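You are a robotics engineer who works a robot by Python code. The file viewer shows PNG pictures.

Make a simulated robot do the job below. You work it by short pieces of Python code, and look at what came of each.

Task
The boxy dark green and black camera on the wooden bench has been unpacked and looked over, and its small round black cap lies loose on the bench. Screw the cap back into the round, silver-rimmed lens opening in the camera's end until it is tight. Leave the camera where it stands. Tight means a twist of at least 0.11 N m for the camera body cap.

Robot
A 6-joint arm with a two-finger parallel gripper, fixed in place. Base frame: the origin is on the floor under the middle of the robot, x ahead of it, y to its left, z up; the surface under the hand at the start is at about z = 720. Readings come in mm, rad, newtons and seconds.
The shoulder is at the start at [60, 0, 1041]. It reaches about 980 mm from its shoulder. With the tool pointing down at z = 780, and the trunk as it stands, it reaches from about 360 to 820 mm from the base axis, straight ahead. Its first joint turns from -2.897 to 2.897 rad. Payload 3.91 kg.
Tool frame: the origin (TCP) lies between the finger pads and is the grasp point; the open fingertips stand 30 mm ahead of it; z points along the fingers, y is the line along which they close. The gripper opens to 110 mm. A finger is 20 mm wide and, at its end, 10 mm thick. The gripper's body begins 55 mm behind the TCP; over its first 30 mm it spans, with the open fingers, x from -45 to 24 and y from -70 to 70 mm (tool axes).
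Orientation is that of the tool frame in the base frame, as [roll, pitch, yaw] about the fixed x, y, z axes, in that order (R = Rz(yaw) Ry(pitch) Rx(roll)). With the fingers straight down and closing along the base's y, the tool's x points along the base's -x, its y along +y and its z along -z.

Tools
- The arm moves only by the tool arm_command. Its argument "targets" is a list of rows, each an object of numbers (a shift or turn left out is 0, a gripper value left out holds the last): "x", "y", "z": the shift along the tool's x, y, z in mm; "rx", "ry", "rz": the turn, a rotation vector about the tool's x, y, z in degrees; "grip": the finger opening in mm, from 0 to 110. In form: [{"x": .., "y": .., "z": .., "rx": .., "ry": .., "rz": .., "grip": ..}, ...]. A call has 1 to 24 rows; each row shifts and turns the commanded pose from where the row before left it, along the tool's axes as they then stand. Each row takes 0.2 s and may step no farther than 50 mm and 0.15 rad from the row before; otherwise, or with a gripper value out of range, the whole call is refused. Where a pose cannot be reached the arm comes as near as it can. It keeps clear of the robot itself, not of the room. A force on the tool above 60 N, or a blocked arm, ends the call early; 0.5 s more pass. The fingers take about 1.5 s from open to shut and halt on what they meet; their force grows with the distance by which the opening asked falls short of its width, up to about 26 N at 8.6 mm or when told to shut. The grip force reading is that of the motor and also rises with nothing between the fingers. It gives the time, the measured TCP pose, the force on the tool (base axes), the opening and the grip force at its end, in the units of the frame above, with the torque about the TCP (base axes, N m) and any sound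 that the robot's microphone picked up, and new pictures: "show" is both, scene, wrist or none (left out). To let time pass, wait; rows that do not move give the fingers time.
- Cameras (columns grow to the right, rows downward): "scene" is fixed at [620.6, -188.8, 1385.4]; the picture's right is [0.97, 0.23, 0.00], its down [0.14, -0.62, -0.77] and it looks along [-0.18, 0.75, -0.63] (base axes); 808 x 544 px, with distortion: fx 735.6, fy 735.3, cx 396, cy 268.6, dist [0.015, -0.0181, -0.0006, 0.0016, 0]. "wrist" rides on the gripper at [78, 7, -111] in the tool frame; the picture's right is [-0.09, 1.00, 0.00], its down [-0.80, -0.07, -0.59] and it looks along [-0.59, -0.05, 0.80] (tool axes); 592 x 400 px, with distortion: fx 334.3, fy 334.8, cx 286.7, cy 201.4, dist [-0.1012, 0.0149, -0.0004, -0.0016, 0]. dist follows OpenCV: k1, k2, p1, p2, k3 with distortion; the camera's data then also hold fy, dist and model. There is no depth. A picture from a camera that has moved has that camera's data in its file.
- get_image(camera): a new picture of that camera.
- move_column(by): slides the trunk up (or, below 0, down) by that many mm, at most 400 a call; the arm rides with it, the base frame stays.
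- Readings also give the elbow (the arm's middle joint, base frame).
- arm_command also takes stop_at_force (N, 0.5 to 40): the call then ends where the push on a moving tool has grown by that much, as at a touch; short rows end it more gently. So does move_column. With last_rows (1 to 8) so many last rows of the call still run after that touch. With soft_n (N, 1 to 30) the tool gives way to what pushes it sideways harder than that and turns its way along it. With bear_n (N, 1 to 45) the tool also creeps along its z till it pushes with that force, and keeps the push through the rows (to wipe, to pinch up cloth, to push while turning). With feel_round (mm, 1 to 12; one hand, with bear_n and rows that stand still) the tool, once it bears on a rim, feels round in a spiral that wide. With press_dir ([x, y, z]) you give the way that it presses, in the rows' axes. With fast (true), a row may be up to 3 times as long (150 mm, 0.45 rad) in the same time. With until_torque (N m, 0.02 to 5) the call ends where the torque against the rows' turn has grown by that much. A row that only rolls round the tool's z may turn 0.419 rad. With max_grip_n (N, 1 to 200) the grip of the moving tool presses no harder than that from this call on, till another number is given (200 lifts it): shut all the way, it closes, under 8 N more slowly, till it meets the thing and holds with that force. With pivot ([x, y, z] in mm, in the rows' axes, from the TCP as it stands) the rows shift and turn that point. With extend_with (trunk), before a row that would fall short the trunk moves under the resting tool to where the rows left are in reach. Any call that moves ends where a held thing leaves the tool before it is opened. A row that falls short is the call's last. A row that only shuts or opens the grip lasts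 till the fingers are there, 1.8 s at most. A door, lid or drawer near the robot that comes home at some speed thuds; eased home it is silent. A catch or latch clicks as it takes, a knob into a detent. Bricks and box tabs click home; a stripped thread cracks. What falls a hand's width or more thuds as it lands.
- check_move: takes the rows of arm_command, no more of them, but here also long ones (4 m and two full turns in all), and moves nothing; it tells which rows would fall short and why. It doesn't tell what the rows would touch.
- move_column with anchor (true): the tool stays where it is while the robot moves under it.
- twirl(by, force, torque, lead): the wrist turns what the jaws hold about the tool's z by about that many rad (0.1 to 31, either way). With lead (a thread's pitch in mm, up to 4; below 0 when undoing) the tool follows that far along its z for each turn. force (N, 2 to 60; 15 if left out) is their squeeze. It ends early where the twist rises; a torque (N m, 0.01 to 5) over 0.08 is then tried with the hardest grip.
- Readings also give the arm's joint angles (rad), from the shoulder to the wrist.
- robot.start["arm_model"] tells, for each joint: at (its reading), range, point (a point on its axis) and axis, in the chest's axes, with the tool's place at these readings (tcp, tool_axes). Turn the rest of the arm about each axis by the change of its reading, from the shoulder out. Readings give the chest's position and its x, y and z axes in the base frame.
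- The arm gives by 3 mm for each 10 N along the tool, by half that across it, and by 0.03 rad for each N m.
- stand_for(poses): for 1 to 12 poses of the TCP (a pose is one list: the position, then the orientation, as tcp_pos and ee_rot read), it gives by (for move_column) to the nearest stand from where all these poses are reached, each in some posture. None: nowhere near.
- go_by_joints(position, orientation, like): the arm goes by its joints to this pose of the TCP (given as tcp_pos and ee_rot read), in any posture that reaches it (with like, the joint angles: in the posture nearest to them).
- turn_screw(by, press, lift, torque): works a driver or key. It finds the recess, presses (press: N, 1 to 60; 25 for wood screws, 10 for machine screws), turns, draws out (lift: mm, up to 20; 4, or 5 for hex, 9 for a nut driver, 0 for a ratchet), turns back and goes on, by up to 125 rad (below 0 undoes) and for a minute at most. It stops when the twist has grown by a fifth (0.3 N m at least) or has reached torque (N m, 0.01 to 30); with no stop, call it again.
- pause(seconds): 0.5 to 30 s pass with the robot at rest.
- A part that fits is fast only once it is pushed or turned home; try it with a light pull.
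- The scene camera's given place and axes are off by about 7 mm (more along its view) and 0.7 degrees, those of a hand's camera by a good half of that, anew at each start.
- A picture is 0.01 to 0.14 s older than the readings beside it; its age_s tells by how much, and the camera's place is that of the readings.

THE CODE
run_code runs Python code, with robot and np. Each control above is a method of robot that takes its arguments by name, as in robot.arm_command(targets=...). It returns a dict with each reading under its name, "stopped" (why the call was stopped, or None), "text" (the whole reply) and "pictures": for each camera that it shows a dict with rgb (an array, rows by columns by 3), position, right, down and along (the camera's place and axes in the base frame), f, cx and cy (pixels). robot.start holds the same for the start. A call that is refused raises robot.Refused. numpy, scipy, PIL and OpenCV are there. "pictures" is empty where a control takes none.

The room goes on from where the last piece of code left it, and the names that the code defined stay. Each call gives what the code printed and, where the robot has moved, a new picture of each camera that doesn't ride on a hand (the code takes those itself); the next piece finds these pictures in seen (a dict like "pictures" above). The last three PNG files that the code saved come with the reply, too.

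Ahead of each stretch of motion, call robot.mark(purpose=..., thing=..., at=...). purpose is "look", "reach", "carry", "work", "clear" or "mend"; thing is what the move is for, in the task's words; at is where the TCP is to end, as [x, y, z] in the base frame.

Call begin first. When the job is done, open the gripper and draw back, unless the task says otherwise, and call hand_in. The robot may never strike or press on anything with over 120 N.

Request:
begin()

```text
The code runs in /workdir/runs/start0.
time: 0.0
tcp_pos: [436.0, 259.5, 1019.2]
ee_rot: [-3.141, -0.001, 3.14]
wrist_force: [0.6, -0.1, 0.5]
wrist_torque: [0.01, -0.03, 0.05]
width: 110.0
gripper_force: 0.1
joint angles: [-0.604, 0.26, 0.0, 1.96, 0.0, 0.92, 0.604]
elbow: [175.4, 80.6, 1417.7]
trunk travel left (down, up): [-466.0, 144.0]
chest position: [-0.6, -0.5, 1041.6]
chest axes: [[1.0, 0.0003, -0.0001], [-0.0003, 1.0, -0.0001], [0.0001, 0.0001, 1.0]]
at 0 s; pictures: scene
```

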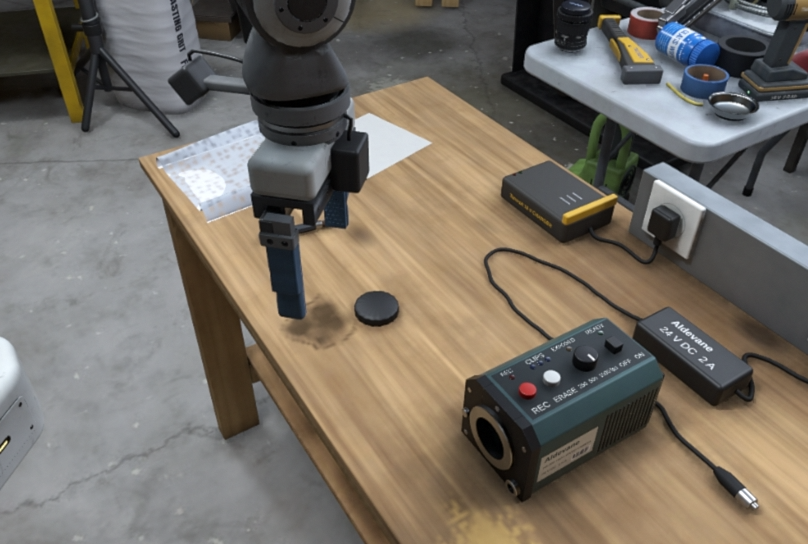

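```python
import cv2, json
from PIL import Image
print({k:v for k,v in robot.start.items() if k not in('pictures','text')})
s=robot.get_image(camera='scene')['pictures']['scene']
w=robot.get_image(camera='wrist')['pictures']['wrist']
for p in (s,w): print({k:v for k,v in p.items() if k!='rgb'})
Image.fromarray(w['rgb']).resize((1184,800),Image.LANCZOS).save('w.png')
Image.fromarray(s['rgb']).crop((330,260,690,520)).resize((1440,1040),Image.LANCZOS).save('s.png')
```

```text
{'stopped': None, 'time': 0.0, 'tcp_pos': [436.0, 259.5, 1019.2], 'ee_rot': [-3.141, -0.001, 3.14], 'wrist_force': [0.6, -0.1, 0.5], 'wrist_torque': [0.01, -0.03, 0.05], 'width': 110.0, 'gripper_force': 0.1, 'joint angles': [-0.604, 0.26, 0.0, 1.96, 0.0, 0.92, 0.604], 'elbow': [175.4, 80.6, 1417.7], 'trunk travel left (down, up)': [-466.0, 144.0], 'chest position': [-0.6, -0.5, 1041.6], 'chest axes': [[1.0, 0.0003, -0.0001], [-0.0003, 1.0, -0.0001], [0.0001, 0.0001, 1.0]], 'arm_model': {'at': [-0.60371, 0.26075, 0.0, 1.9607, 0.0, 0.92014, 0.60336], 'range': [[-2.86234, 2.86234], [-1.46608, 2.05949], [0.0, 0.0], [0.03491, 2.56563], [-2.86234, 2.86234], [-2.00713, 2.00713], [-3.00197, 3.00197]], 'point': [[59.9, 0.0, -159.8], [59.9, -0.1, 0.2], [85.4, 17.5, 116.1], [174.8, 79.2, 376.9], [271.2, 145.7, 335.3], [436.1, 259.4, 182.9], [436.1, 259.4, 112.9]], 'axis': [[0.0001, 0.0001, -1.0], [-0.5677, 0.8232, 0.0], [0.0, 0.0, 0.0], [-0.5677, 0.8232, 0.0], [0.6551, 0.4518, -0.6056], [-0.5678, 0.8232, 0.0], [0.0001, 0.0, -1.0]], 'slides': [False, False, False, False, False, False, False], 'tcp': [436.1, 259.4, -22.1], 'tool_axes': [[-1.0, -0.0004, -0.0001], [-0.0004, 1.0, 0.0], [0.0001, 0.0, -1.0]]}}
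{'position': array([ 620.6, -188.8, 1385.4]), 'right': array([0.974 , 0.2267, 0.    ]), 'down': array([ 0.1435, -0.6166, -0.7741]), 'along': array([-0.1755,  0.754 , -0.6331]), 'f': 735.6, 'cx': 396.0, 'cy': 268.6, 'fy': 735.3, 'dist': array([ 0.015 , -0.0181, -0.0006,  0.0016,  0.    ]), 'model': 'radial', 'age_s': 0.077}
{'position': array([ 359. ,  267.3, 1129.9]), 'right': array([ 8.730e-02,  9.962e-01, -6.000e-04]), 'down': array([ 0.8008, -0.0699,  0.5949]), 'along': array([ 0.5925, -0.0524, -0.8039]), 'f': 334.3, 'cx': 286.7, 'cy': 201.4, 'fy': 334.8, 'dist': array([-0.1012,  0.0149, -0.0004, -0.0016,  0.    ]), 'model': 'radial', 'age_s': 0.046}
at 0 s; pictures: w.png, s.png
```

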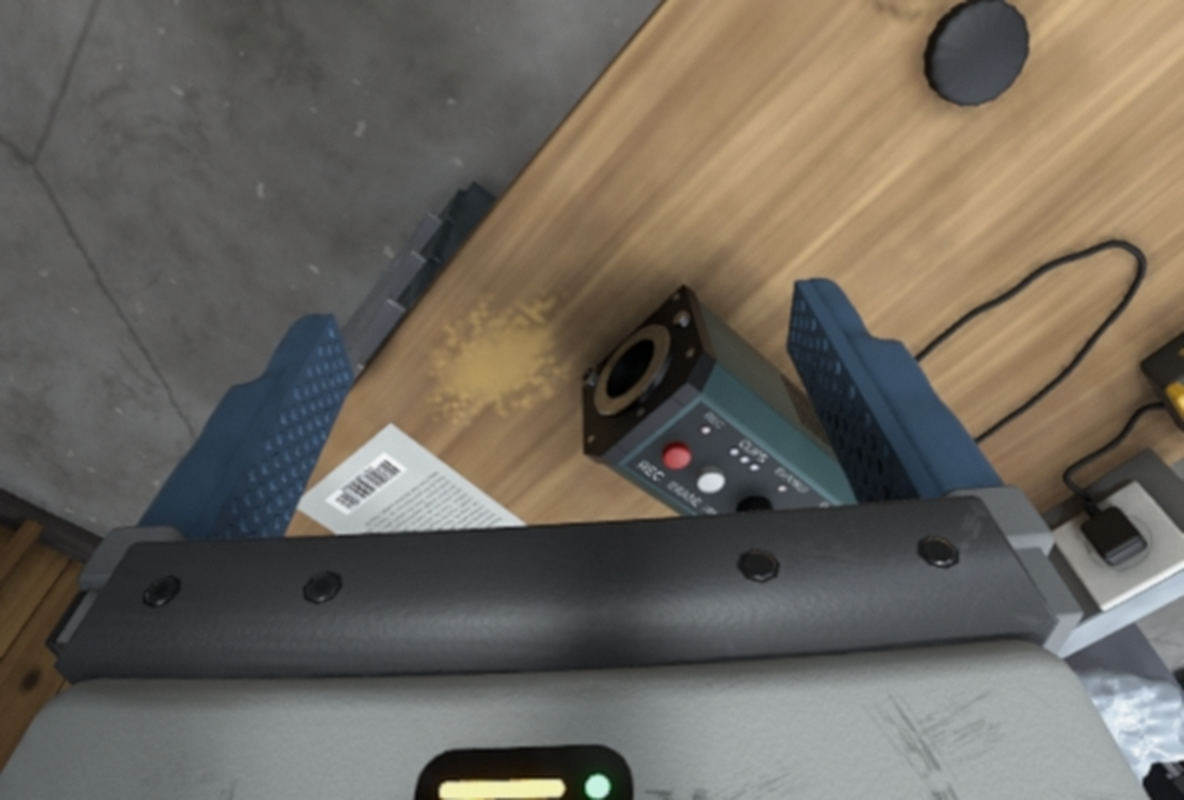

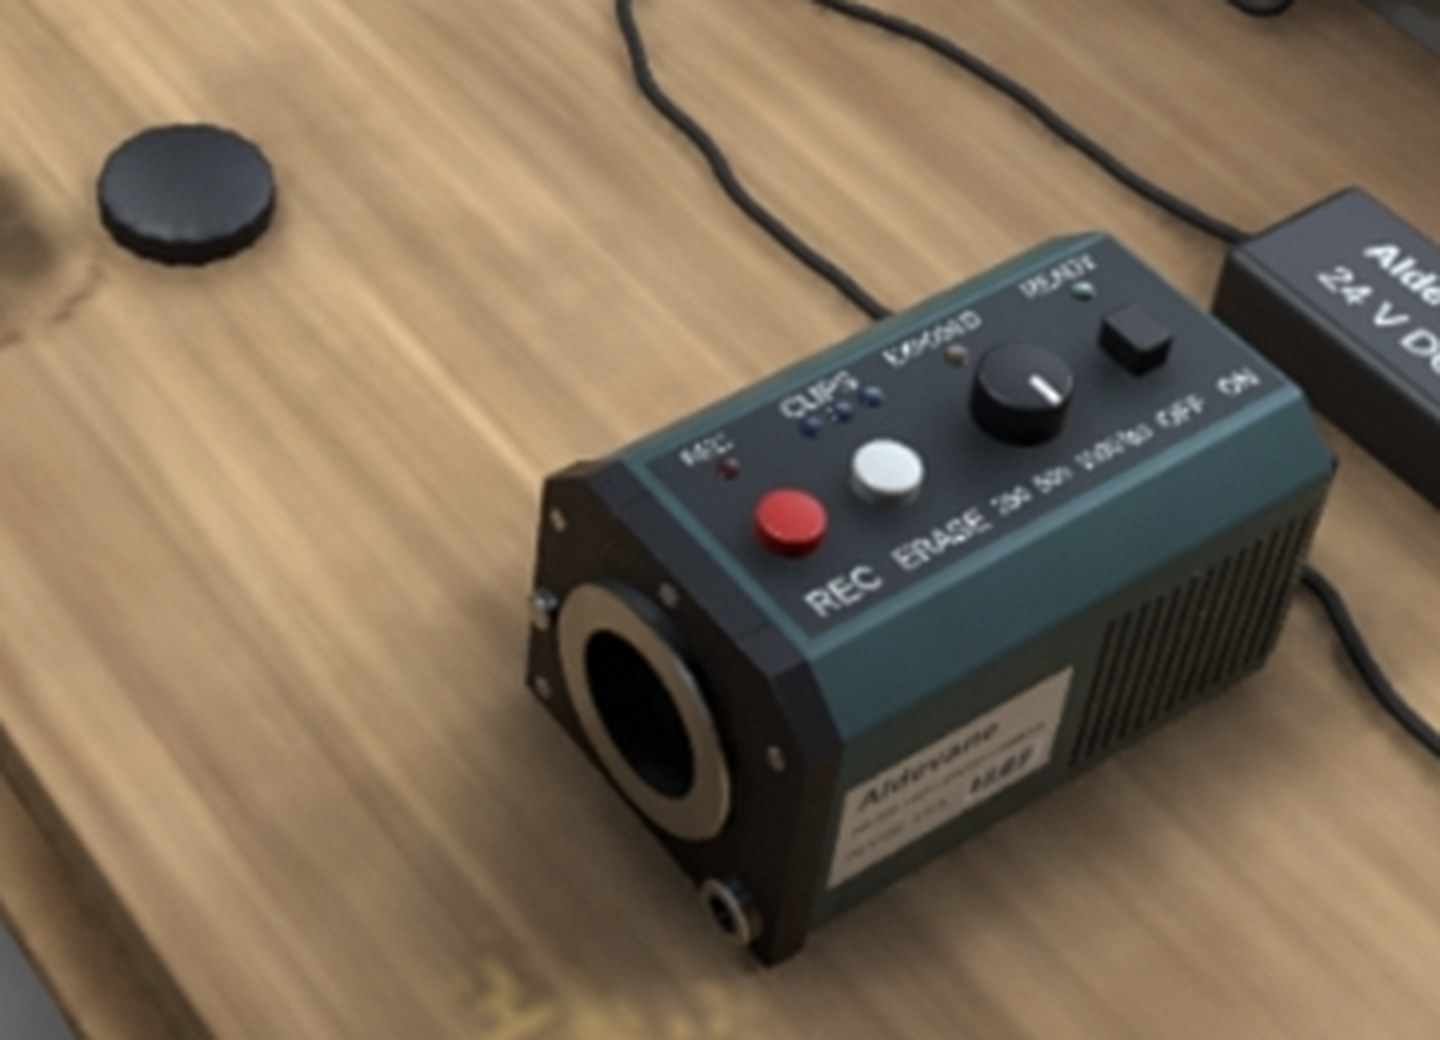

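```python
from scipy.spatial.transform import Rotation as Rot
from scipy.optimize import least_squares
np.set_printoptions(precision=3,suppress=True)
def grab(cam,n=6):
    ps=[robot.get_image(camera=cam)['pictures'][cam] for i in range(n)]
    p=dict(ps[-1]); p['rgb']=np.mean([q['rgb'].astype(float) for q in ps],0)
    return p
def K(p): return np.array([[p['f'],0,p['cx']],[0,p.get('fy',p['f']),p['cy']],[0,0,1.]])
def RC(p):
    M=np.array([p['right'],p['down'],p['along']],float); u,_,v=np.linalg.svd(M); return u@v
def ray(p,uv):
    n=cv2.undistortPointsIter(np.array(uv,float).reshape(-1,1,2),K(p),np.array(p['dist']),None,None,(3,50,1e-9)).reshape(-1,2)
    d=np.c_[n,np.ones(len(n))]@RC(p); d/=np.linalg.norm(d,axis=1)[:,None]
    return d if np.ndim(uv)>1 else d[0]
def proj(p,X):
    X=np.array(X,float); Y=(X.reshape(-1,3)-p['position'])@RC(p).T
    r=cv2.projectPoints(Y,np.zeros(3),np.zeros(3),K(p),np.array(p['dist']))[0].reshape(-1,2)
    return r if X.ndim>1 else r[0]
def onz(p,uv,z):
    d=ray(p,uv); t=(z-p['position'][2])/d[...,2]; return p['position']+d*np.array(t)[...,None]
def tri(obs):
    A=np.zeros((3,3));b=np.zeros(3)
    for p,uv in obs:
        d=ray(p,uv);M=np.eye(3)-np.outer(d,d);A+=M;b+=M@p['position']
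    X=np.linalg.solve(A,b)
    return X,[np.linalg.norm(np.cross(X-p['position'],ray(p,uv))) for p,uv in obs]
def zoom(p,box,k,name,gamma=1.0,pts=None,grid=10):
    x0,y0,x1,y1=box
    im=np.clip(p['rgb'][y0:y1,x0:x1]/255.,0,1)**gamma*255
    im=np.clip(cv2.resize(im.astype(np.float32),None,fx=k,fy=k,interpolation=cv2.INTER_CUBIC),0,255).astype(np.uint8).copy()
    if grid:
        for x in range((x0//grid+1)*grid,x1,grid):
            X=int((x-x0+.5)*k);cv2.line(im,(X,0),(X,8),(255,255,0),1);cv2.putText(im,str(x),(X-14,22),0,.42,(255,255,0),1)
        for y in range((y0//grid+1)*grid,y1,grid):
            Y=int((y-y0+.5)*k);cv2.line(im,(0,Y),(8,Y),(255,255,0),1);cv2.putText(im,str(y),(10,Y+4),0,.42,(255,255,0),1)
    if pts is not None:
        for u,v in pts: cv2.circle(im,(int(round((u-x0+.5)*k-.5)),int(round((v-y0+.5)*k-.5))),2,(0,255,0),-1)
    Image.fromarray(im).save(name)
S0=grab('scene',8);W0=grab('wrist',8)
zoom(S0,(450,360,570,510),8,'a.png',0.6)
zoom(W0,(280,135,400,265),8,'b.png',0.6)
zoom(S0,(345,280,410,335),16,'c.png',0.6)
```

```text
at 0 s; pictures: a.png, b.png, c.png
```

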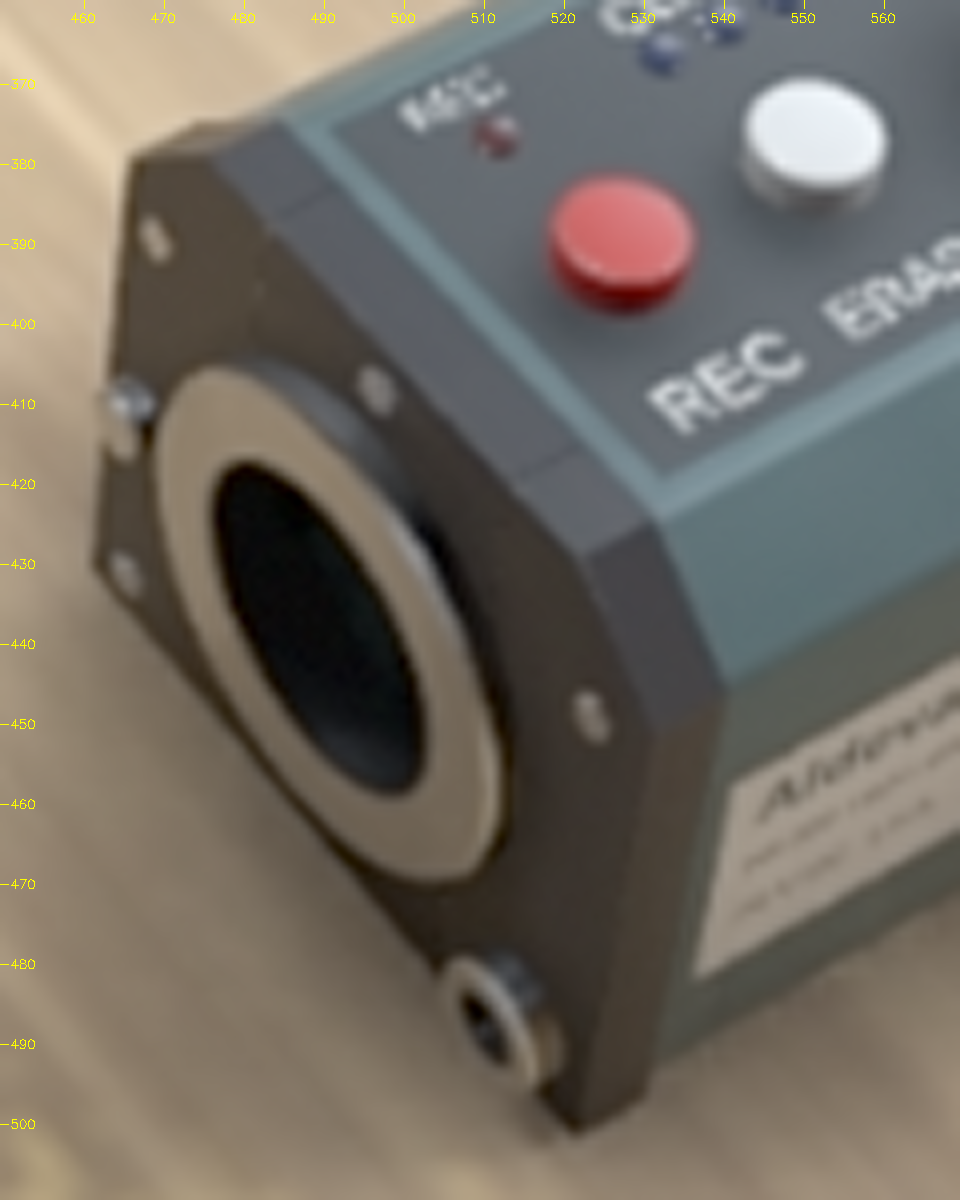

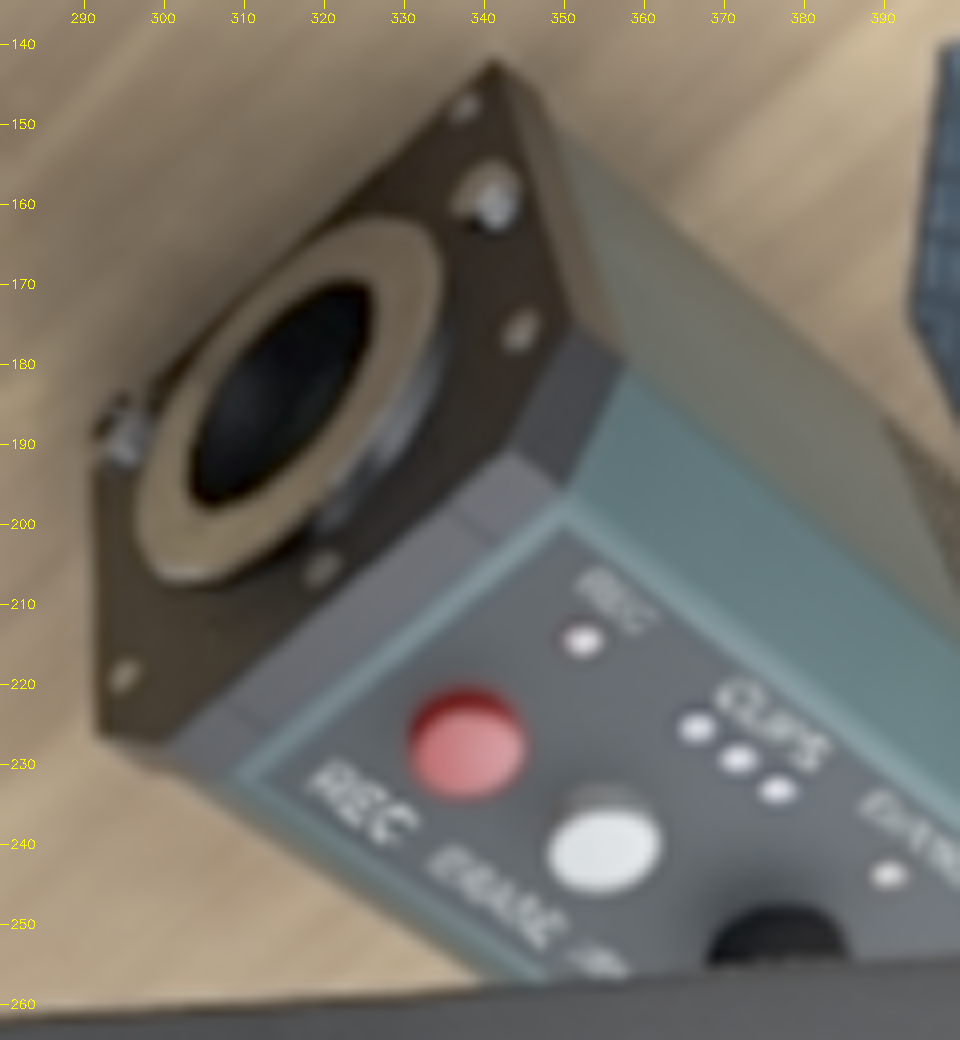

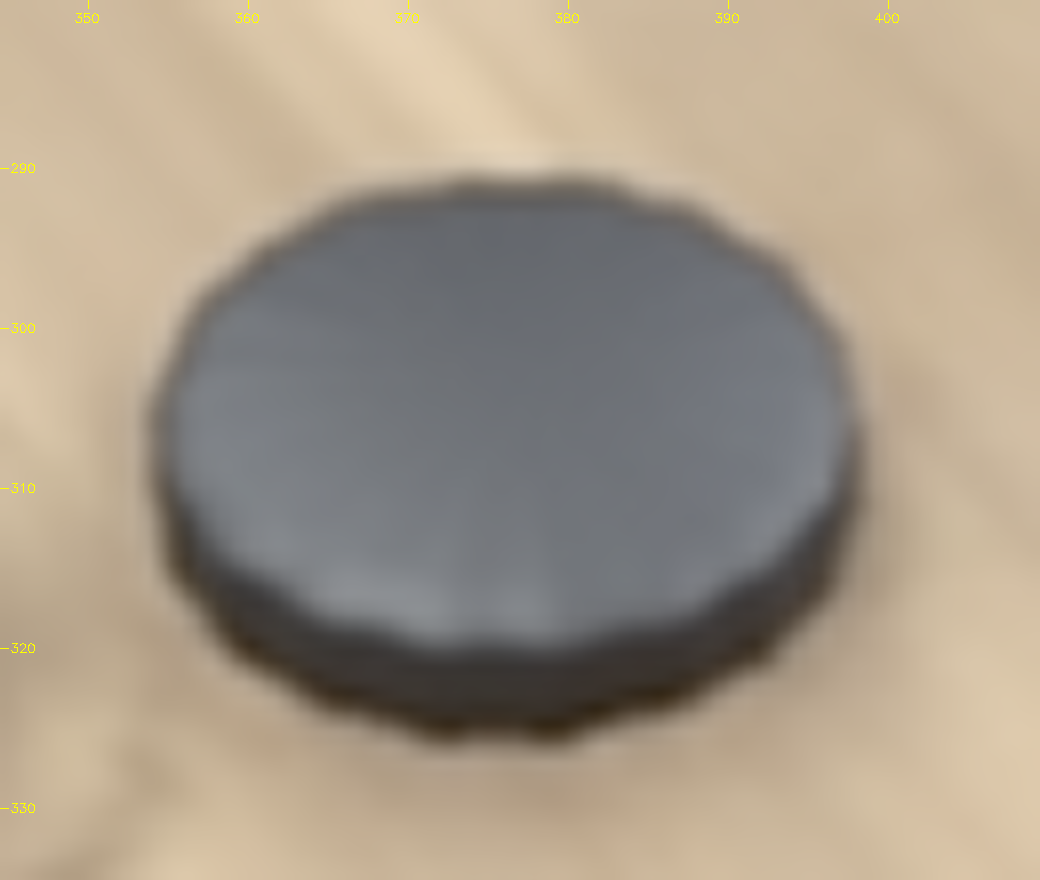

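```python
def A_(x,y): return (450+x/8-.5,360+y/8-.5)
def B_(x,y): return (280+x/8-.5,135+y/8-.5)
feat={'red':(A_(622,232),B_(467,752)),'white':(A_(816,134),B_(605,849)),
'hole':(A_(320,629),B_(282,394)),'scrTL':(A_(155,238),B_(520,331)),'scrTR':(A_(591,716),B_(124,676)),
'scrT':(A_(376,390),B_(322,569)),'scrBL':(A_(125,574),B_(465,107)),'cBL':(A_(92,570),B_(495,58)),
'cTL':(A_(213,165),B_(511,449)),'cTR':(A_(583,556),B_(165,745)),'cML':(A_(131,160),B_(573,324)),'cMR':(A_(655,735),B_(97,738)),
'recLED':(A_(497,138),B_(583,640)),'panL':(A_(330,130),B_(565,530)),'panR':(A_(664,480),B_(260,775)),
'cap':((376.2,305.3),(489.0,25))}
P3={}
for k,(a,b) in feat.items():
    X,e=tri([(S0,a),(W0,b)]);P3[k]=X;print(k,X,np.round(e,1))
zoom(W0,(450,0,530,65),12,'c.png',0.6)
print(onz(S0,[(354,306),(398.3,306)],735))
print(onz(S0,[(139,158),(428,77),(398,543),(300,388)],720))
print(onz(W0,[(332,0),(180,187)],720))
```

```text
red [632.085 309.775 831.014] [7.2 7.2]
white [654.484 331.562 830.644] [7.3 7.3]
hole [602.091 286.335 775.428] [6.7 6.7]
scrTL [574.244 319.975 804.978] [6.6 6.6]
scrTR [635.705 258.286 803.285] [7.2 7.2]
scrT [605.171 289.479 818.341] [7. 7.]
scrBL [573.922 320.493 736.326] [6.8 6.8]
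cBL [568.99  326.326 728.8  ] [6.6 6.6]
cTL [581.113 316.094 824.589] [6.6 6.6]
cTR [632.078 264.353 824.699] [7.1 7.1]
cML [569.684 326.645 811.326] [6.7 6.7]
cMR [643.311 253.142 808.821] [7. 7.]
recLED [615.719 327.23  825.795] [6.7 6.7]
panL [594.925 323.881 825.985] [6.6 6.6]
panR [640.538 278.644 823.586] [7.2 7.2]
cap [430.891 488.698 743.533] [7.1 7.1]
[[404.126 497.563 735.   ]
 [460.869 510.783 735.   ]]
[[ -71.144  799.234  720.   ]
 [ 357.601 1235.782  720.   ]
 [ 534.28   189.992  720.   ]
 [ 375.626  358.585  720.   ]]
[[395.142 313.469 720.   ]
 [620.745  84.359 720.   ]]
at 0 s; pictures: c.png
```

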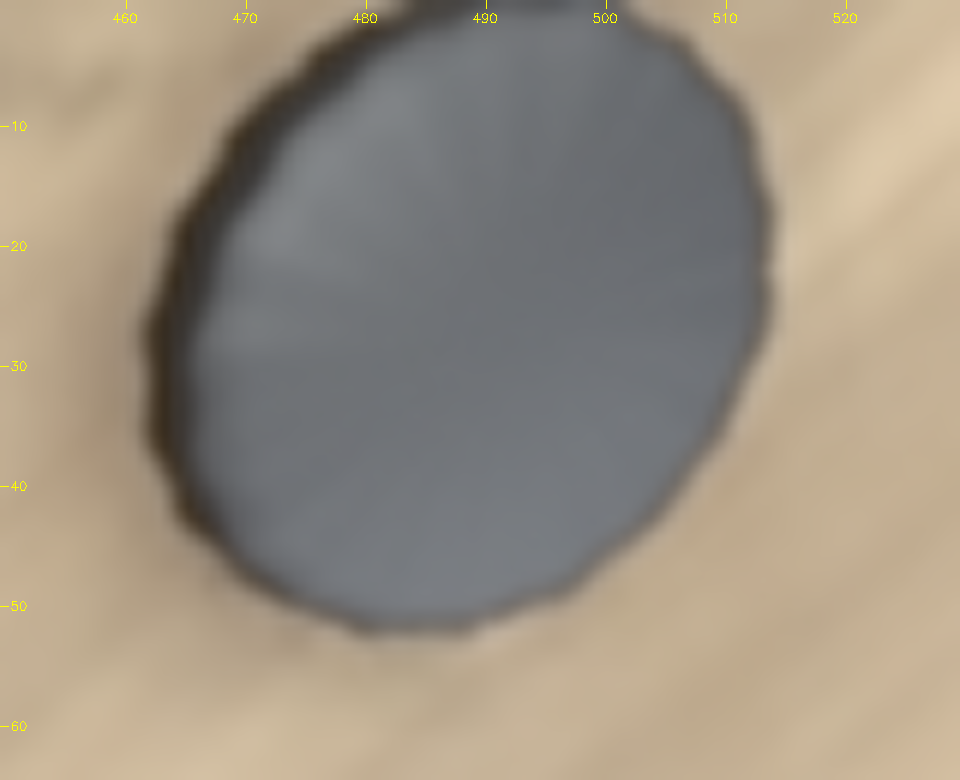

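```python
def Rof(r): return Rot.from_euler('xyz',r['ee_rot']).as_matrix()
def Pof(r): return np.array(r['tcp_pos'],float)
r=robot.start
R0=Rof(r);P0=Pof(r)
T=[(x,y,30) for x in(-10,10) for y in(-65,-55,55,65)]+[(x,y,z) for x in(-45,24) for y in(-70,70) for z in(-55,-85)]+[(78,7,-111),(0,0,0),(0,0,-135),(0,0,-205)]
pts=proj(S0,P0+np.array(T)@R0.T)
print(np.c_[T,pts])
zoom(S0,(150,0,410,340),4,'a.png',0.6,pts,grid=20)
zoom(S0,(240,100,390,330),6,'b.png',0.5,None)
zoom(W0,(0,100,592,400),2,'c.png',0.6,proj(W0,P0+np.array(T[:16])@R0.T),grid=50)
```

```text
[[ -10.     -65.      30.     288.631  326.951]
 [ -10.     -55.      30.     292.934  318.356]
 [ -10.      55.      30.     333.787  236.753]
 [ -10.      65.      30.     336.999  230.337]
 [  10.     -65.      30.     264.344  322.869]
 [  10.     -55.      30.     268.936  314.379]
 [  10.      55.      30.     312.568  233.705]
 [  10.      65.      30.     316.001  227.356]
 [ -45.     -70.     -55.     323.043  250.648]
 [ -45.     -70.     -85.     320.249  214.924]
 [ -45.      70.     -55.     374.014  150.124]
 [ -45.      70.     -85.     373.364  117.481]
 [  24.     -70.     -55.     229.538  236.841]
 [  24.     -70.     -85.     223.246  201.447]
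 [  24.      70.     -55.     295.293  140.614]
 [  24.      70.     -85.     292.166  108.324]
 [  78.       7.    -111.     192.503  106.882]
 [   0.       0.       0.     300.552  244.869]
 [   0.       0.    -135.     284.944   92.028]
 [   0.       0.    -205.     274.621   -9.279]]
at 0 s; pictures: a.png, b.png, c.png
```

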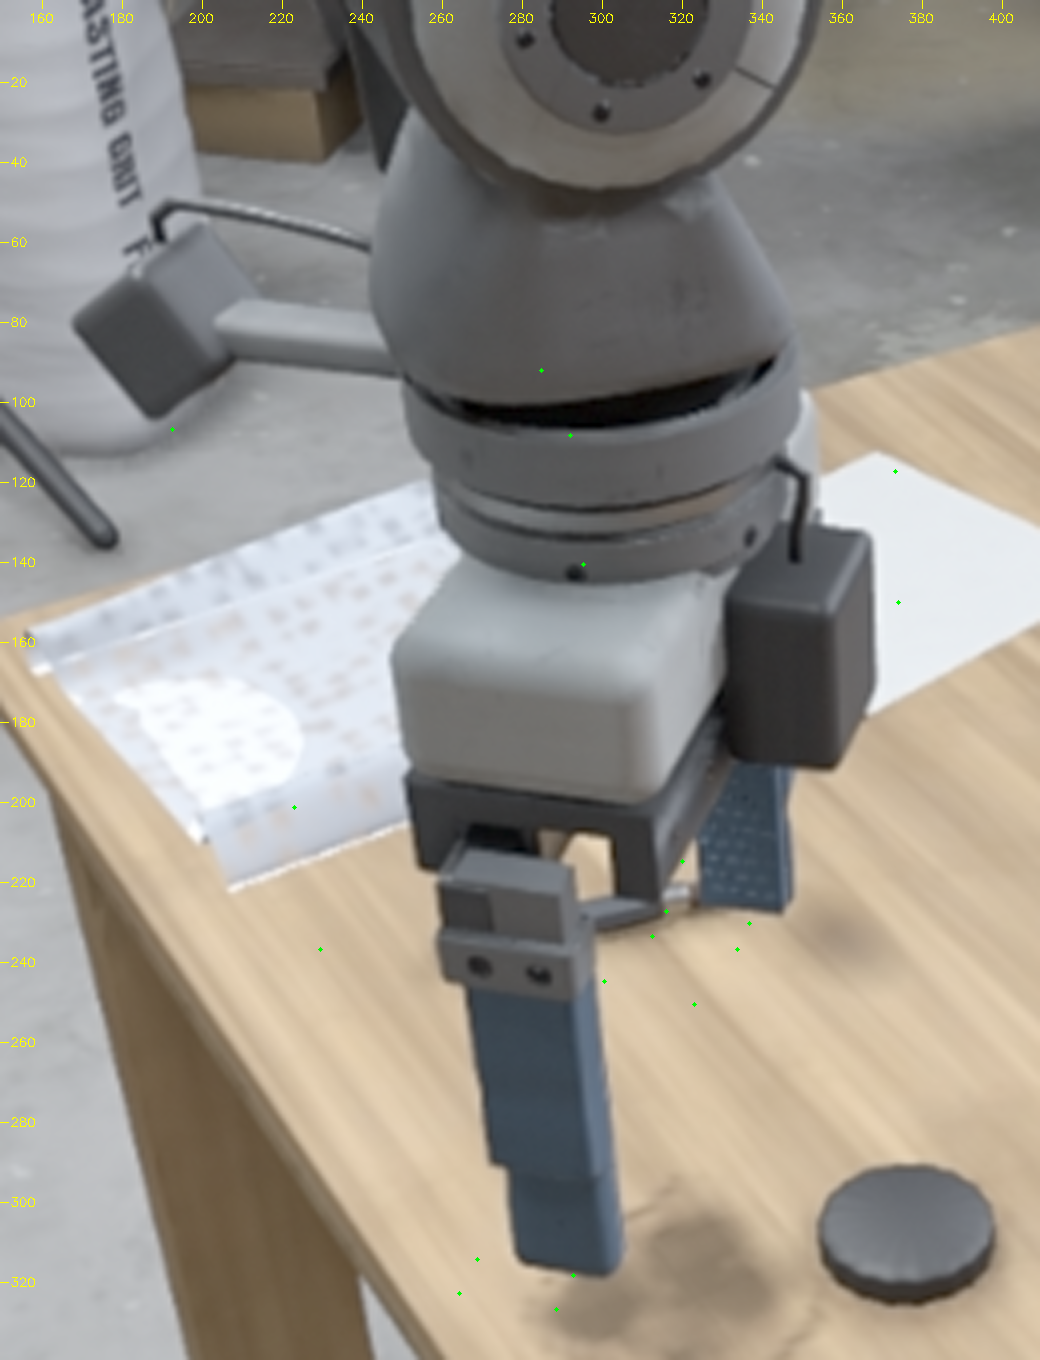

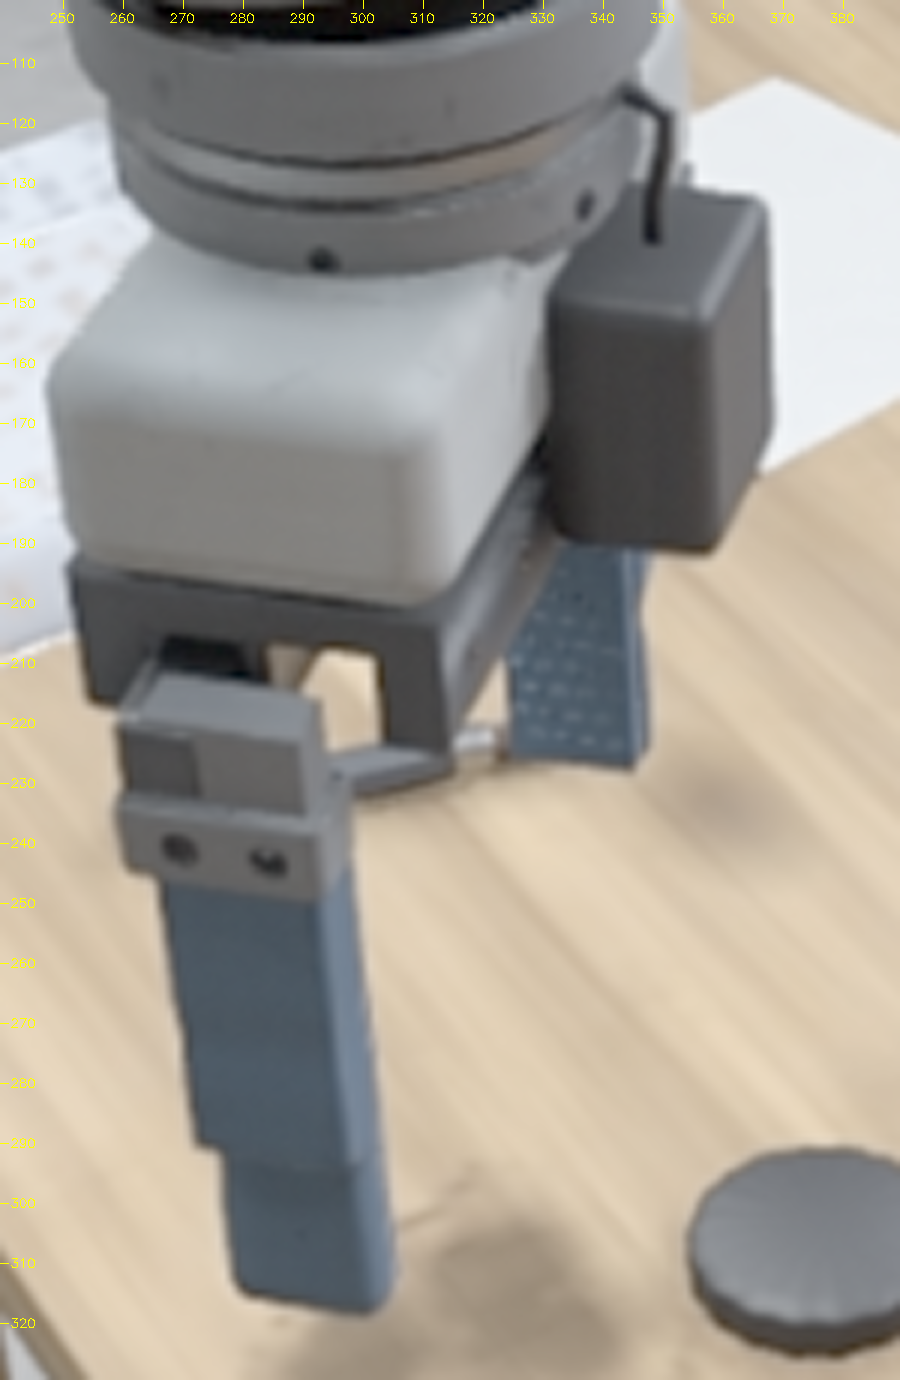

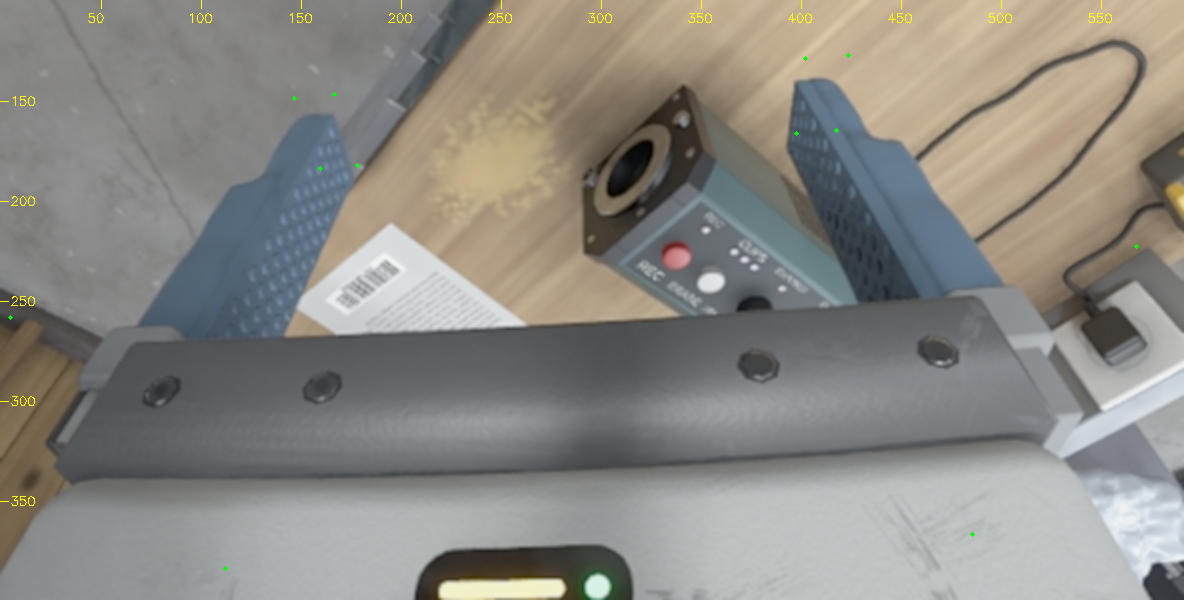

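```python
zoom(W0,(130,145,200,205),14,'a.png',0.7)
zoom(W0,(380,128,450,188),14,'b.png',0.7)
AM=robot.start['arm_model']
q0=np.array(AM['at']);PT=np.array(AM['point']);AX=np.array(AM['axis']);RNG=np.array(AM['range'])
def fk(q,chest=(-0.6,-0.5,1041.6),joints=False):
    R=np.eye(3);t=np.zeros(3);J=[]
    for i in range(7):
        J.append(R@PT[i]+t+chest)
        if i==2: continue
        Ri=Rot.from_rotvec(AX[i]/np.linalg.norm(AX[i])*(q[i]-q0[i])).as_matrix()
        t=t+R@(PT[i]-Ri@PT[i]);R=R@Ri
    p=R@np.array(AM['tcp'])+t+chest;Rt=R@np.array(AM['tool_axes']).T
    return (p,Rt,np.array(J)) if joints else (p,Rt)
IDX=[0,1,3,4,5,6]
def ik(p,R,qi,chest=(-0.6,-0.5,1041.6)):
    def f(x):
        q=np.zeros(7);q[IDX]=x;pp,RR=fk(q,chest)
        return np.r_[(pp-p)/200,Rot.from_matrix(RR@R.T).as_rotvec()]
    s=least_squares(f,np.array(qi,float)[IDX]);q=np.zeros(7);q[IDX]=s.x
    return q,np.linalg.norm(s.fun)
print(fk(q0))
ax=np.array([.7071,.7071,0]);up=np.array([0,0,1.]);H=np.array([602,286,775.])
def Rwork(th,ph,ax=ax):
    Rb=np.c_[up,np.cross(ax,up),ax]
    return Rb@Rot.from_euler('z',ph,degrees=True).as_matrix()@Rot.from_euler('y',-th,degrees=True).as_matrix()
print(Rwork(20,0))
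for cz in (1041.6,900,750):
  for th in (0,15,25):
    for ph in (-50,0,50):
        R=Rwork(th,ph);p=H-ax*5-R[:,2]*25
        a=ik(p,R,[-.3,1,0,2,2.5,1.3,0],(0,0,cz));b=ik(p,R,[-.3,1,0,2,-2.5,1.3,0],(0,0,cz))
        print(cz,th,ph,a[0],b[0])
```

```text
(array([ 435.5,  258.9, 1019.5]), array([[-1., -0.,  0.],
       [-0.,  1.,  0.],
       [-0.,  0., -1.]]))
[[ 0.242  0.707  0.664]
 [ 0.242 -0.707  0.664]
 [ 0.94   0.    -0.342]]
1041.6 0 -50 [-0.309  1.212  0.     2.013  2.663  1.645 -0.911] [-0.309  1.212  0.     2.013 -3.62   1.645 -0.911]
1041.6 0 0 [-0.309  1.212  0.     2.013  2.663  1.645 -0.038] [-0.309  1.212  0.     2.013 -3.62   1.645 -0.038]
1041.6 0 50 [-0.309  1.212  0.     2.013  2.663  1.645  0.834] [-0.309  1.212  0.     2.013 -3.62   1.645  0.834]
1041.6 15 -50 [-0.424  1.112  0.     2.11   2.984  1.483 -0.903] [-0.424  1.112  0.     2.11  -3.299  1.483 -0.903]
1041.6 15 0 [-0.318  1.059  0.     2.092  2.675  1.317 -0.004] [-0.318  1.059  0.     2.092 -3.608  1.317 -0.004]
1041.6 15 50 [-0.221  1.12   0.     1.995  2.372  1.384  0.909] [-0.221  1.12   0.     1.995 -3.911  1.384  0.909]
1041.6 25 -50 [-0.506  1.048  0.     2.137  3.205  1.339 -0.918] [-0.506  1.048  0.     2.137 -3.078  1.339 -0.918]
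1041.6 25 0 [-0.332  0.964  0.     2.107  2.673  1.071  0.035] [-0.332  0.964  0.     2.107 -3.61   1.071  0.035]
1041.6 25 50 [-0.184  1.071  0.     1.949  2.165  1.226  1.025] [-0.184  1.071  0.     1.949 -4.118  1.226  1.025]
900 0 -50 [-0.309  0.837  0.     2.211  2.663  1.488 -0.83 ] [-0.309  0.837  0.     2.211 -3.62   1.488 -0.83 ]
900 0 0 [-0.309  0.837  0.     2.211  2.663  1.488  0.043] [-0.309  0.837  0.     2.211 -3.62   1.488  0.043]
900 0 50 [-0.309  0.837  0.     2.211  2.663  1.488  0.916] [-0.309  0.837  0.     2.211 -3.62   1.488  0.916]
900 15 -50 [-0.424  0.726  0.     2.275  2.977  1.264 -0.866] [-0.424  0.726  0.     2.275 -3.306  1.264 -0.866]
900 15 0 [-0.318  0.683  0.     2.232  2.633  1.109  0.113] [-0.318  0.683  0.     2.232 -3.65   1.109  0.113]
900 15 50 [-0.221  0.758  0.     2.152  2.333  1.24   1.059] [-0.221  0.758  0.     2.152 -3.95   1.24   1.059]
900 25 -50 [-0.506  0.662  0.     2.277  3.211  1.094 -0.935] [-0.506  0.662  0.     2.277 -3.072  1.094 -0.935]
900 25 0 [-0.332  0.599  0.     2.208  2.581  0.841  0.194] [-0.332  0.599  0.     2.208 -3.703  0.841  0.194]
900 25 50 [-0.184  0.726  0.     2.08   2.087  1.112  1.223] [-0.184  0.726  0.     2.08  -4.196  1.112  1.223]
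750 0 -50 [-0.309  0.443  0.     2.267  2.625  1.19  -0.665] [-0.309  0.443  0.     2.267 -3.659  1.19  -0.665]
750 0 0 [-0.309  0.443  0.     2.267  2.625  1.19   0.208] [-0.309  0.443  0.     2.267 -3.659  1.19   0.208]
750 0 50 [-0.309  0.443  0.     2.267  2.625  1.19   1.081] [-0.309  0.443  0.     2.267 -3.659  1.19   1.081]
750 15 -50 [-0.424  0.334  0.     2.289  2.94   0.892 -0.789] [-0.424  0.334  0.     2.289 -3.343  0.892 -0.789]
750 15 0 [-0.318  0.318  0.     2.222  2.484  0.794  0.366] [-0.318  0.318  0.     2.222 -3.799  0.794  0.366]
750 15 50 [-0.221  0.402  0.     2.165  2.208  1.017  1.348] [-0.221  0.402  0.     2.165 -4.075  1.017  1.348]
750 25 -50 [-0.506  0.286  0.     2.263  3.237  0.704 -0.976] [-0.506  0.286  0.     2.263 -3.046  0.704 -0.976]
750 25 0 [-0.333  0.267  0.     2.157  2.273  0.546  0.587] [-0.333  0.267  0.     2.157 -4.01   0.546  0.587]
750 25 50 [-0.184  0.402  0.     2.067  1.906  0.972  1.578] [-0.184  0.402  0.     2.067 -4.377  0.972  1.578]
at 0 s; pictures: a.png, b.png
```

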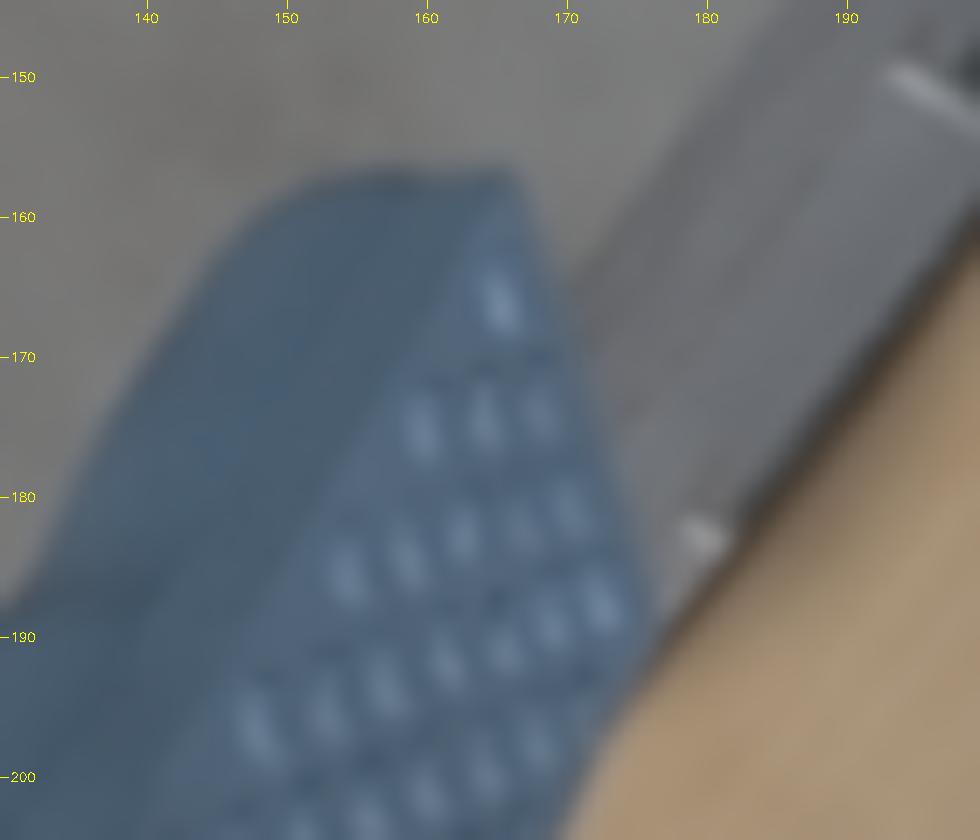

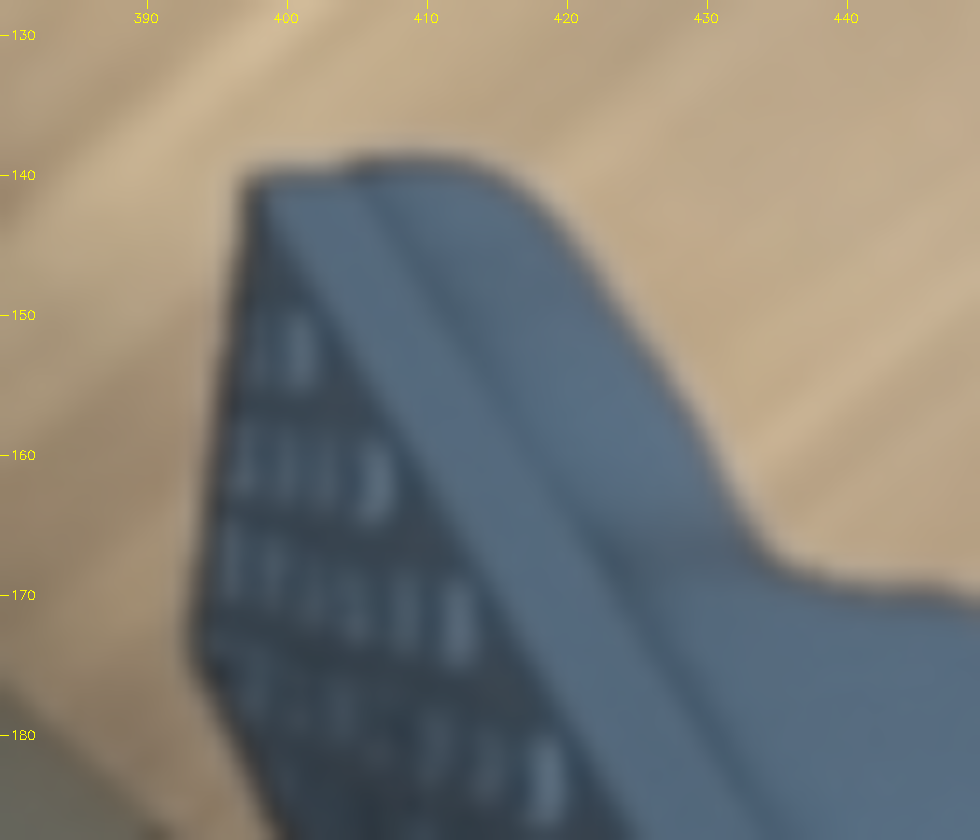

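```python
W0['P']=P0;W0['R']=R0
# nominal hand-eye
HE_t=R0.T@(W0['position']-P0); HE_R=RC(W0)@R0
print(HE_t,HE_R)
def adj(p,d):
    q=dict(p);M=RC(p)
    q['position']=np.array(p['position'])+M.T@d[:3]
    M2=Rot.from_rotvec(d[3:6]).as_matrix()@M
    q['right'],q['down'],q['along']=M2
    return q
tipT=np.array([(10,-55,30),(-10,-55,30),(10,55,30),(-10,55,30)],float)
tipW=np.array([(166.4,156.5),(177.0,190.5),(396.9,139.6),(392.6,174.3)])
tipS_T=np.array([(10,55,30),(-10,55,30),(-10,-55,30),(0,-64,30)],float)
tipS=np.array([(240+510/6-.5,100+757/6-.5),(240+634/6-.5,100+771/6-.5),(240+399/6-.5,100+1268/6-.5),(240+310/6-.5,100+1308/6-.5)])
names=list(feat)
def res(x):
    S=adj(S0,x[:6]);W=adj(W0,x[6:12]);X=x[12:].reshape(-1,3)
    r=[x[:3]/[4,4,7],x[3:6]/.008,x[6:9]/[2.5,2.5,4],x[9:12]/.005]
    r.append((proj(S,X)-np.array([feat[k][0] for k in names])).ravel()/.5)
    r.append((proj(W,X)-np.array([feat[k][1] for k in names])).ravel()/.5)
    r.append((proj(W,P0+tipT@R0.T)-tipW).ravel()/1.0)
    r.append((proj(S,P0+tipS_T@R0.T)-tipS).ravel()/.8)
    D=dict(zip(names,X))
    r.append([(D[a][2]-D[b][2])/.3 for a,b in(('scrTL','scrTR'),('cTL','cTR'),('panL','panR'),('red','white'))])
    return np.concatenate(r)
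x0=np.r_[np.zeros(12),np.ravel([P3[k] for k in names])]
so=least_squares(res,x0,x_scale='jac');x=so.x
print(x[:12],so.cost)
C=np.linalg.inv(so.jac.T@so.jac);sd=np.sqrt(np.diag(C))
for k,X,e in zip(names,x[12:].reshape(-1,3),sd[12:].reshape(-1,3)):print(k,X,e)
dS,dW=x[:6],x[6:12];D=dict(zip(names,x[12:].reshape(-1,3)))
S=adj(S0,dS);W=adj(W0,dW)
zb=D['cBL'][2]
print(onz(S,[(354,306),(398.3,306)],D['cap'][2]))
print(onz(S,[(139,158),(398,543),(300,388)],zb),onz(W,[(332,0),(180,187)],zb))
def onplane(p,uv,X0,n):
    d=ray(p,uv);t=((X0-p['position'])@n)/(d@n);return p['position']+d*np.array(t)[...,None]
for nm,pp in (('outer',[(215,367),(155,450),(430,882),(500,800),(400,530),(230,710)]),('inner',[(245,461),(212,520),(390,797),(427,740),(350,555),(270,690)])):
    Y=onplane(S,[A_(*a) for a in pp],D['hole'],ax);print(nm,np.linalg.norm(Y-D['hole'],axis=1))
```

```text
[  77.123    7.612 -110.627] [[-0.086  0.996 -0.   ]
 [-0.8   -0.069 -0.596]
 [-0.593 -0.051  0.803]]
[-7.474  1.817  5.94   0.009  0.006 -0.009  1.396 -3.899 -3.442 -0.001
 -0.001  0.002] 12.87551499929302
red [623.786 308.144 825.988] [1.552 1.242 2.052]
white [645.831 329.7   825.967] [1.708 1.379 2.06 ]
hole [593.911 284.527 769.734] [1.515 1.31  2.516]
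scrTL [566.246 318.634 798.788] [1.29  1.248 2.17 ]
scrTR [627.477 256.332 798.735] [1.624 1.196 2.173]
scrT [597.085 287.797 813.183] [1.412 1.169 2.084]
scrBL [565.666 318.923 729.569] [1.502 1.555 3.005]
cBL [560.679 324.779 721.829] [1.505 1.61  3.112]
cTL [572.964 314.372 819.544] [1.267 1.166 1.969]
cTR [624.001 262.747 819.596] [1.547 1.132 1.973]
cML [561.624 325.18  805.572] [1.261 1.259 2.157]
cMR [635.078 251.294 804.001] [1.66  1.215 2.247]
recLED [607.368 325.517 820.69 ] [1.48  1.308 2.111]
panL [586.943 322.684 819.781] [1.351 1.231 2.015]
panR [632.082 276.532 819.648] [1.604 1.183 2.018]
cap [421.735 490.948 732.539] [1.198 3.399 4.363]
[[394.051 483.8   732.539]
 [450.242 496.147 732.539]]
[[-71.53  777.024 721.829]
 [522.4   178.78  721.829]
 [366.542 344.533 721.829]] [[389.455 315.06  721.829]
 [614.75   87.364 721.829]]
outer [35.729 35.185 34.535 35.426 34.726 38.068]
inner [22.884 22.807 23.048 21.344 19.195 23.571]
at 0 s; pictures: none, as the robot has not moved
```

```python
TH=30.
def Ry(a): return Rot.from_euler('y',a,degrees=True).as_matrix()
def Rz(a): return Rot.from_euler('z',a,degrees=True).as_matrix()
aT=np.array([-np.sin(np.radians(TH)),0,np.cos(np.radians(TH))])  # cap axis in tool
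uT=np.array([np.cos(np.radians(TH)),0,np.sin(np.radians(TH))])
corner=np.array([-10,0,30.])
cT=corner+uT*3.5-aT*8.0   # cap top centre in tool
print(cT)
def Rpick(yaw): return Rz(yaw)@np.diag([-1,1,-1.])@Ry(TH)
def Rwork(ph,ax): return np.c_[-up,np.cross(ax,-up),ax]@Rz(ph)@Ry(TH)
print(Rpick(0)@aT,Rwork(0,ax)@aT)
cap=np.array([422,490,735.]);H=np.array([594,284.5,770.])
for yaw in(0,16,30,45,60):
    R=Rpick(yaw);print(yaw,ik(cap-R@cT,R,q0)[0],ik(cap+[0,0,80]-R@cT,R,q0)[0])
for ph in(-55,-25,0,25,55):
    R=Rwork(ph,ax);print(ph,ik(H-ax*10-R@cT,R,[-.3,1,0,2,-.5,-1.2,0])[0],ik(H-ax*70-R@cT,R,[-.3,1,0,2,-.5,-1.2,0])[0])
R=Rpick(16);qa=ik(cap+[0,0,60]-R@cT,R,q0)[0]
R=Rwork(-55,ax);qb=ik(H-ax*75+up*15-R@cT,R,[-.3,1,0,2,-.5,-1.2,0])[0]
HP=np.array([(x,y,30) for x in(-10,10) for y in(-43,43)]+[(x,y,z) for x in(-24,24) for y in(-64,64) for z in(-55,-100)]+[(x,y,z) for x in(65,100) for y in(-10,25) for z in(-105,-135)]+[(-45,y,z) for y in(-20,20) for z in(-60,-105)],float)
for t in np.linspace(0,1,11):
    p,R,J=fk(qa+(qb-qa)*t,joints=True);print(p+R@cT,(p+HP@R.T)[:,2].min(),J[5])
```

```text
[-2.969  0.    24.822]
[-0.  0. -1.] [ 0.707  0.707 -0.   ]
0 [-0.801  1.184  0.     1.13   0.39   1.235  0.595] [-0.801  1.047  0.     1.173  0.38   1.322  0.632]
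16 [-0.837  1.236  0.     1.011  0.274  1.358  0.436] [-0.837  1.101  0.     1.059  0.27   1.443  0.46 ]
30 [-0.871  1.272  0.     0.93   0.173  1.439  0.281] [-0.871  1.137  0.     0.981  0.172  1.522  0.296]
45 [-0.911  1.295  0.     0.879  0.063  1.488  0.104] [-0.911  1.159  0.     0.933  0.063  1.569  0.109]
60 [-0.952  1.297  0.     0.875 -0.048  1.491 -0.079] [-0.952  1.161  0.     0.93  -0.048  1.572 -0.083]
-55 [-0.56   1.055  0.     2.156  0.213 -1.348 -1.011] [-0.519  1.063  0.     2.308  0.168 -1.506 -0.986]
-25 [-0.449  0.957  0.     2.173 -0.098 -1.088 -0.493] [-0.39   0.95   0.     2.327 -0.147 -1.234 -0.516]
0 [-0.339  0.936  0.     2.133 -0.466 -0.981  0.038] [-0.266  0.92   0.     2.283 -0.503 -1.101 -0.034]
25 [-0.24   0.974  0.     2.053 -0.831 -1.022  0.588] [-0.158  0.954  0.     2.199 -0.862 -1.108  0.484]
55 [-0.156  1.082  0.     1.929 -1.109 -1.219  1.148] [-0.07   1.061  0.     2.07  -1.16  -1.275  1.036]
[422. 490. 795.] 786.9999987017467 [530.005 520.969 995.506]
[451.231 481.803 746.567] 735.3408338735749 [529.057 487.355 962.759]
[480.872 467.368 707.74 ] 695.5837332307373 [523.416 451.408 933.044]
[509.003 447.153 679.468] 667.9669504650575 [513.127 413.759 906.833]
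[533.77  422.005 662.362] 651.0030253604236 [498.333 375.052 884.547]
[553.512 393.036 656.665] 645.5889227576547 [479.27  335.931 866.555]
[566.851 361.48  662.267] 643.8260655839628 [456.262 297.021 853.164]
[572.752 328.554 678.726] 652.6666602941561 [429.722 258.92  844.618]
[570.547 295.355 705.322] 672.150319296528 [400.137 222.185 841.092]
[559.937 262.776 741.115] 702.0488290075104 [368.063 187.318 842.69 ]
[540.968 231.468 785.   ] 741.849341779979 [334.112 154.76  849.448]
at 0 s; pictures: none, as the robot has not moved
```

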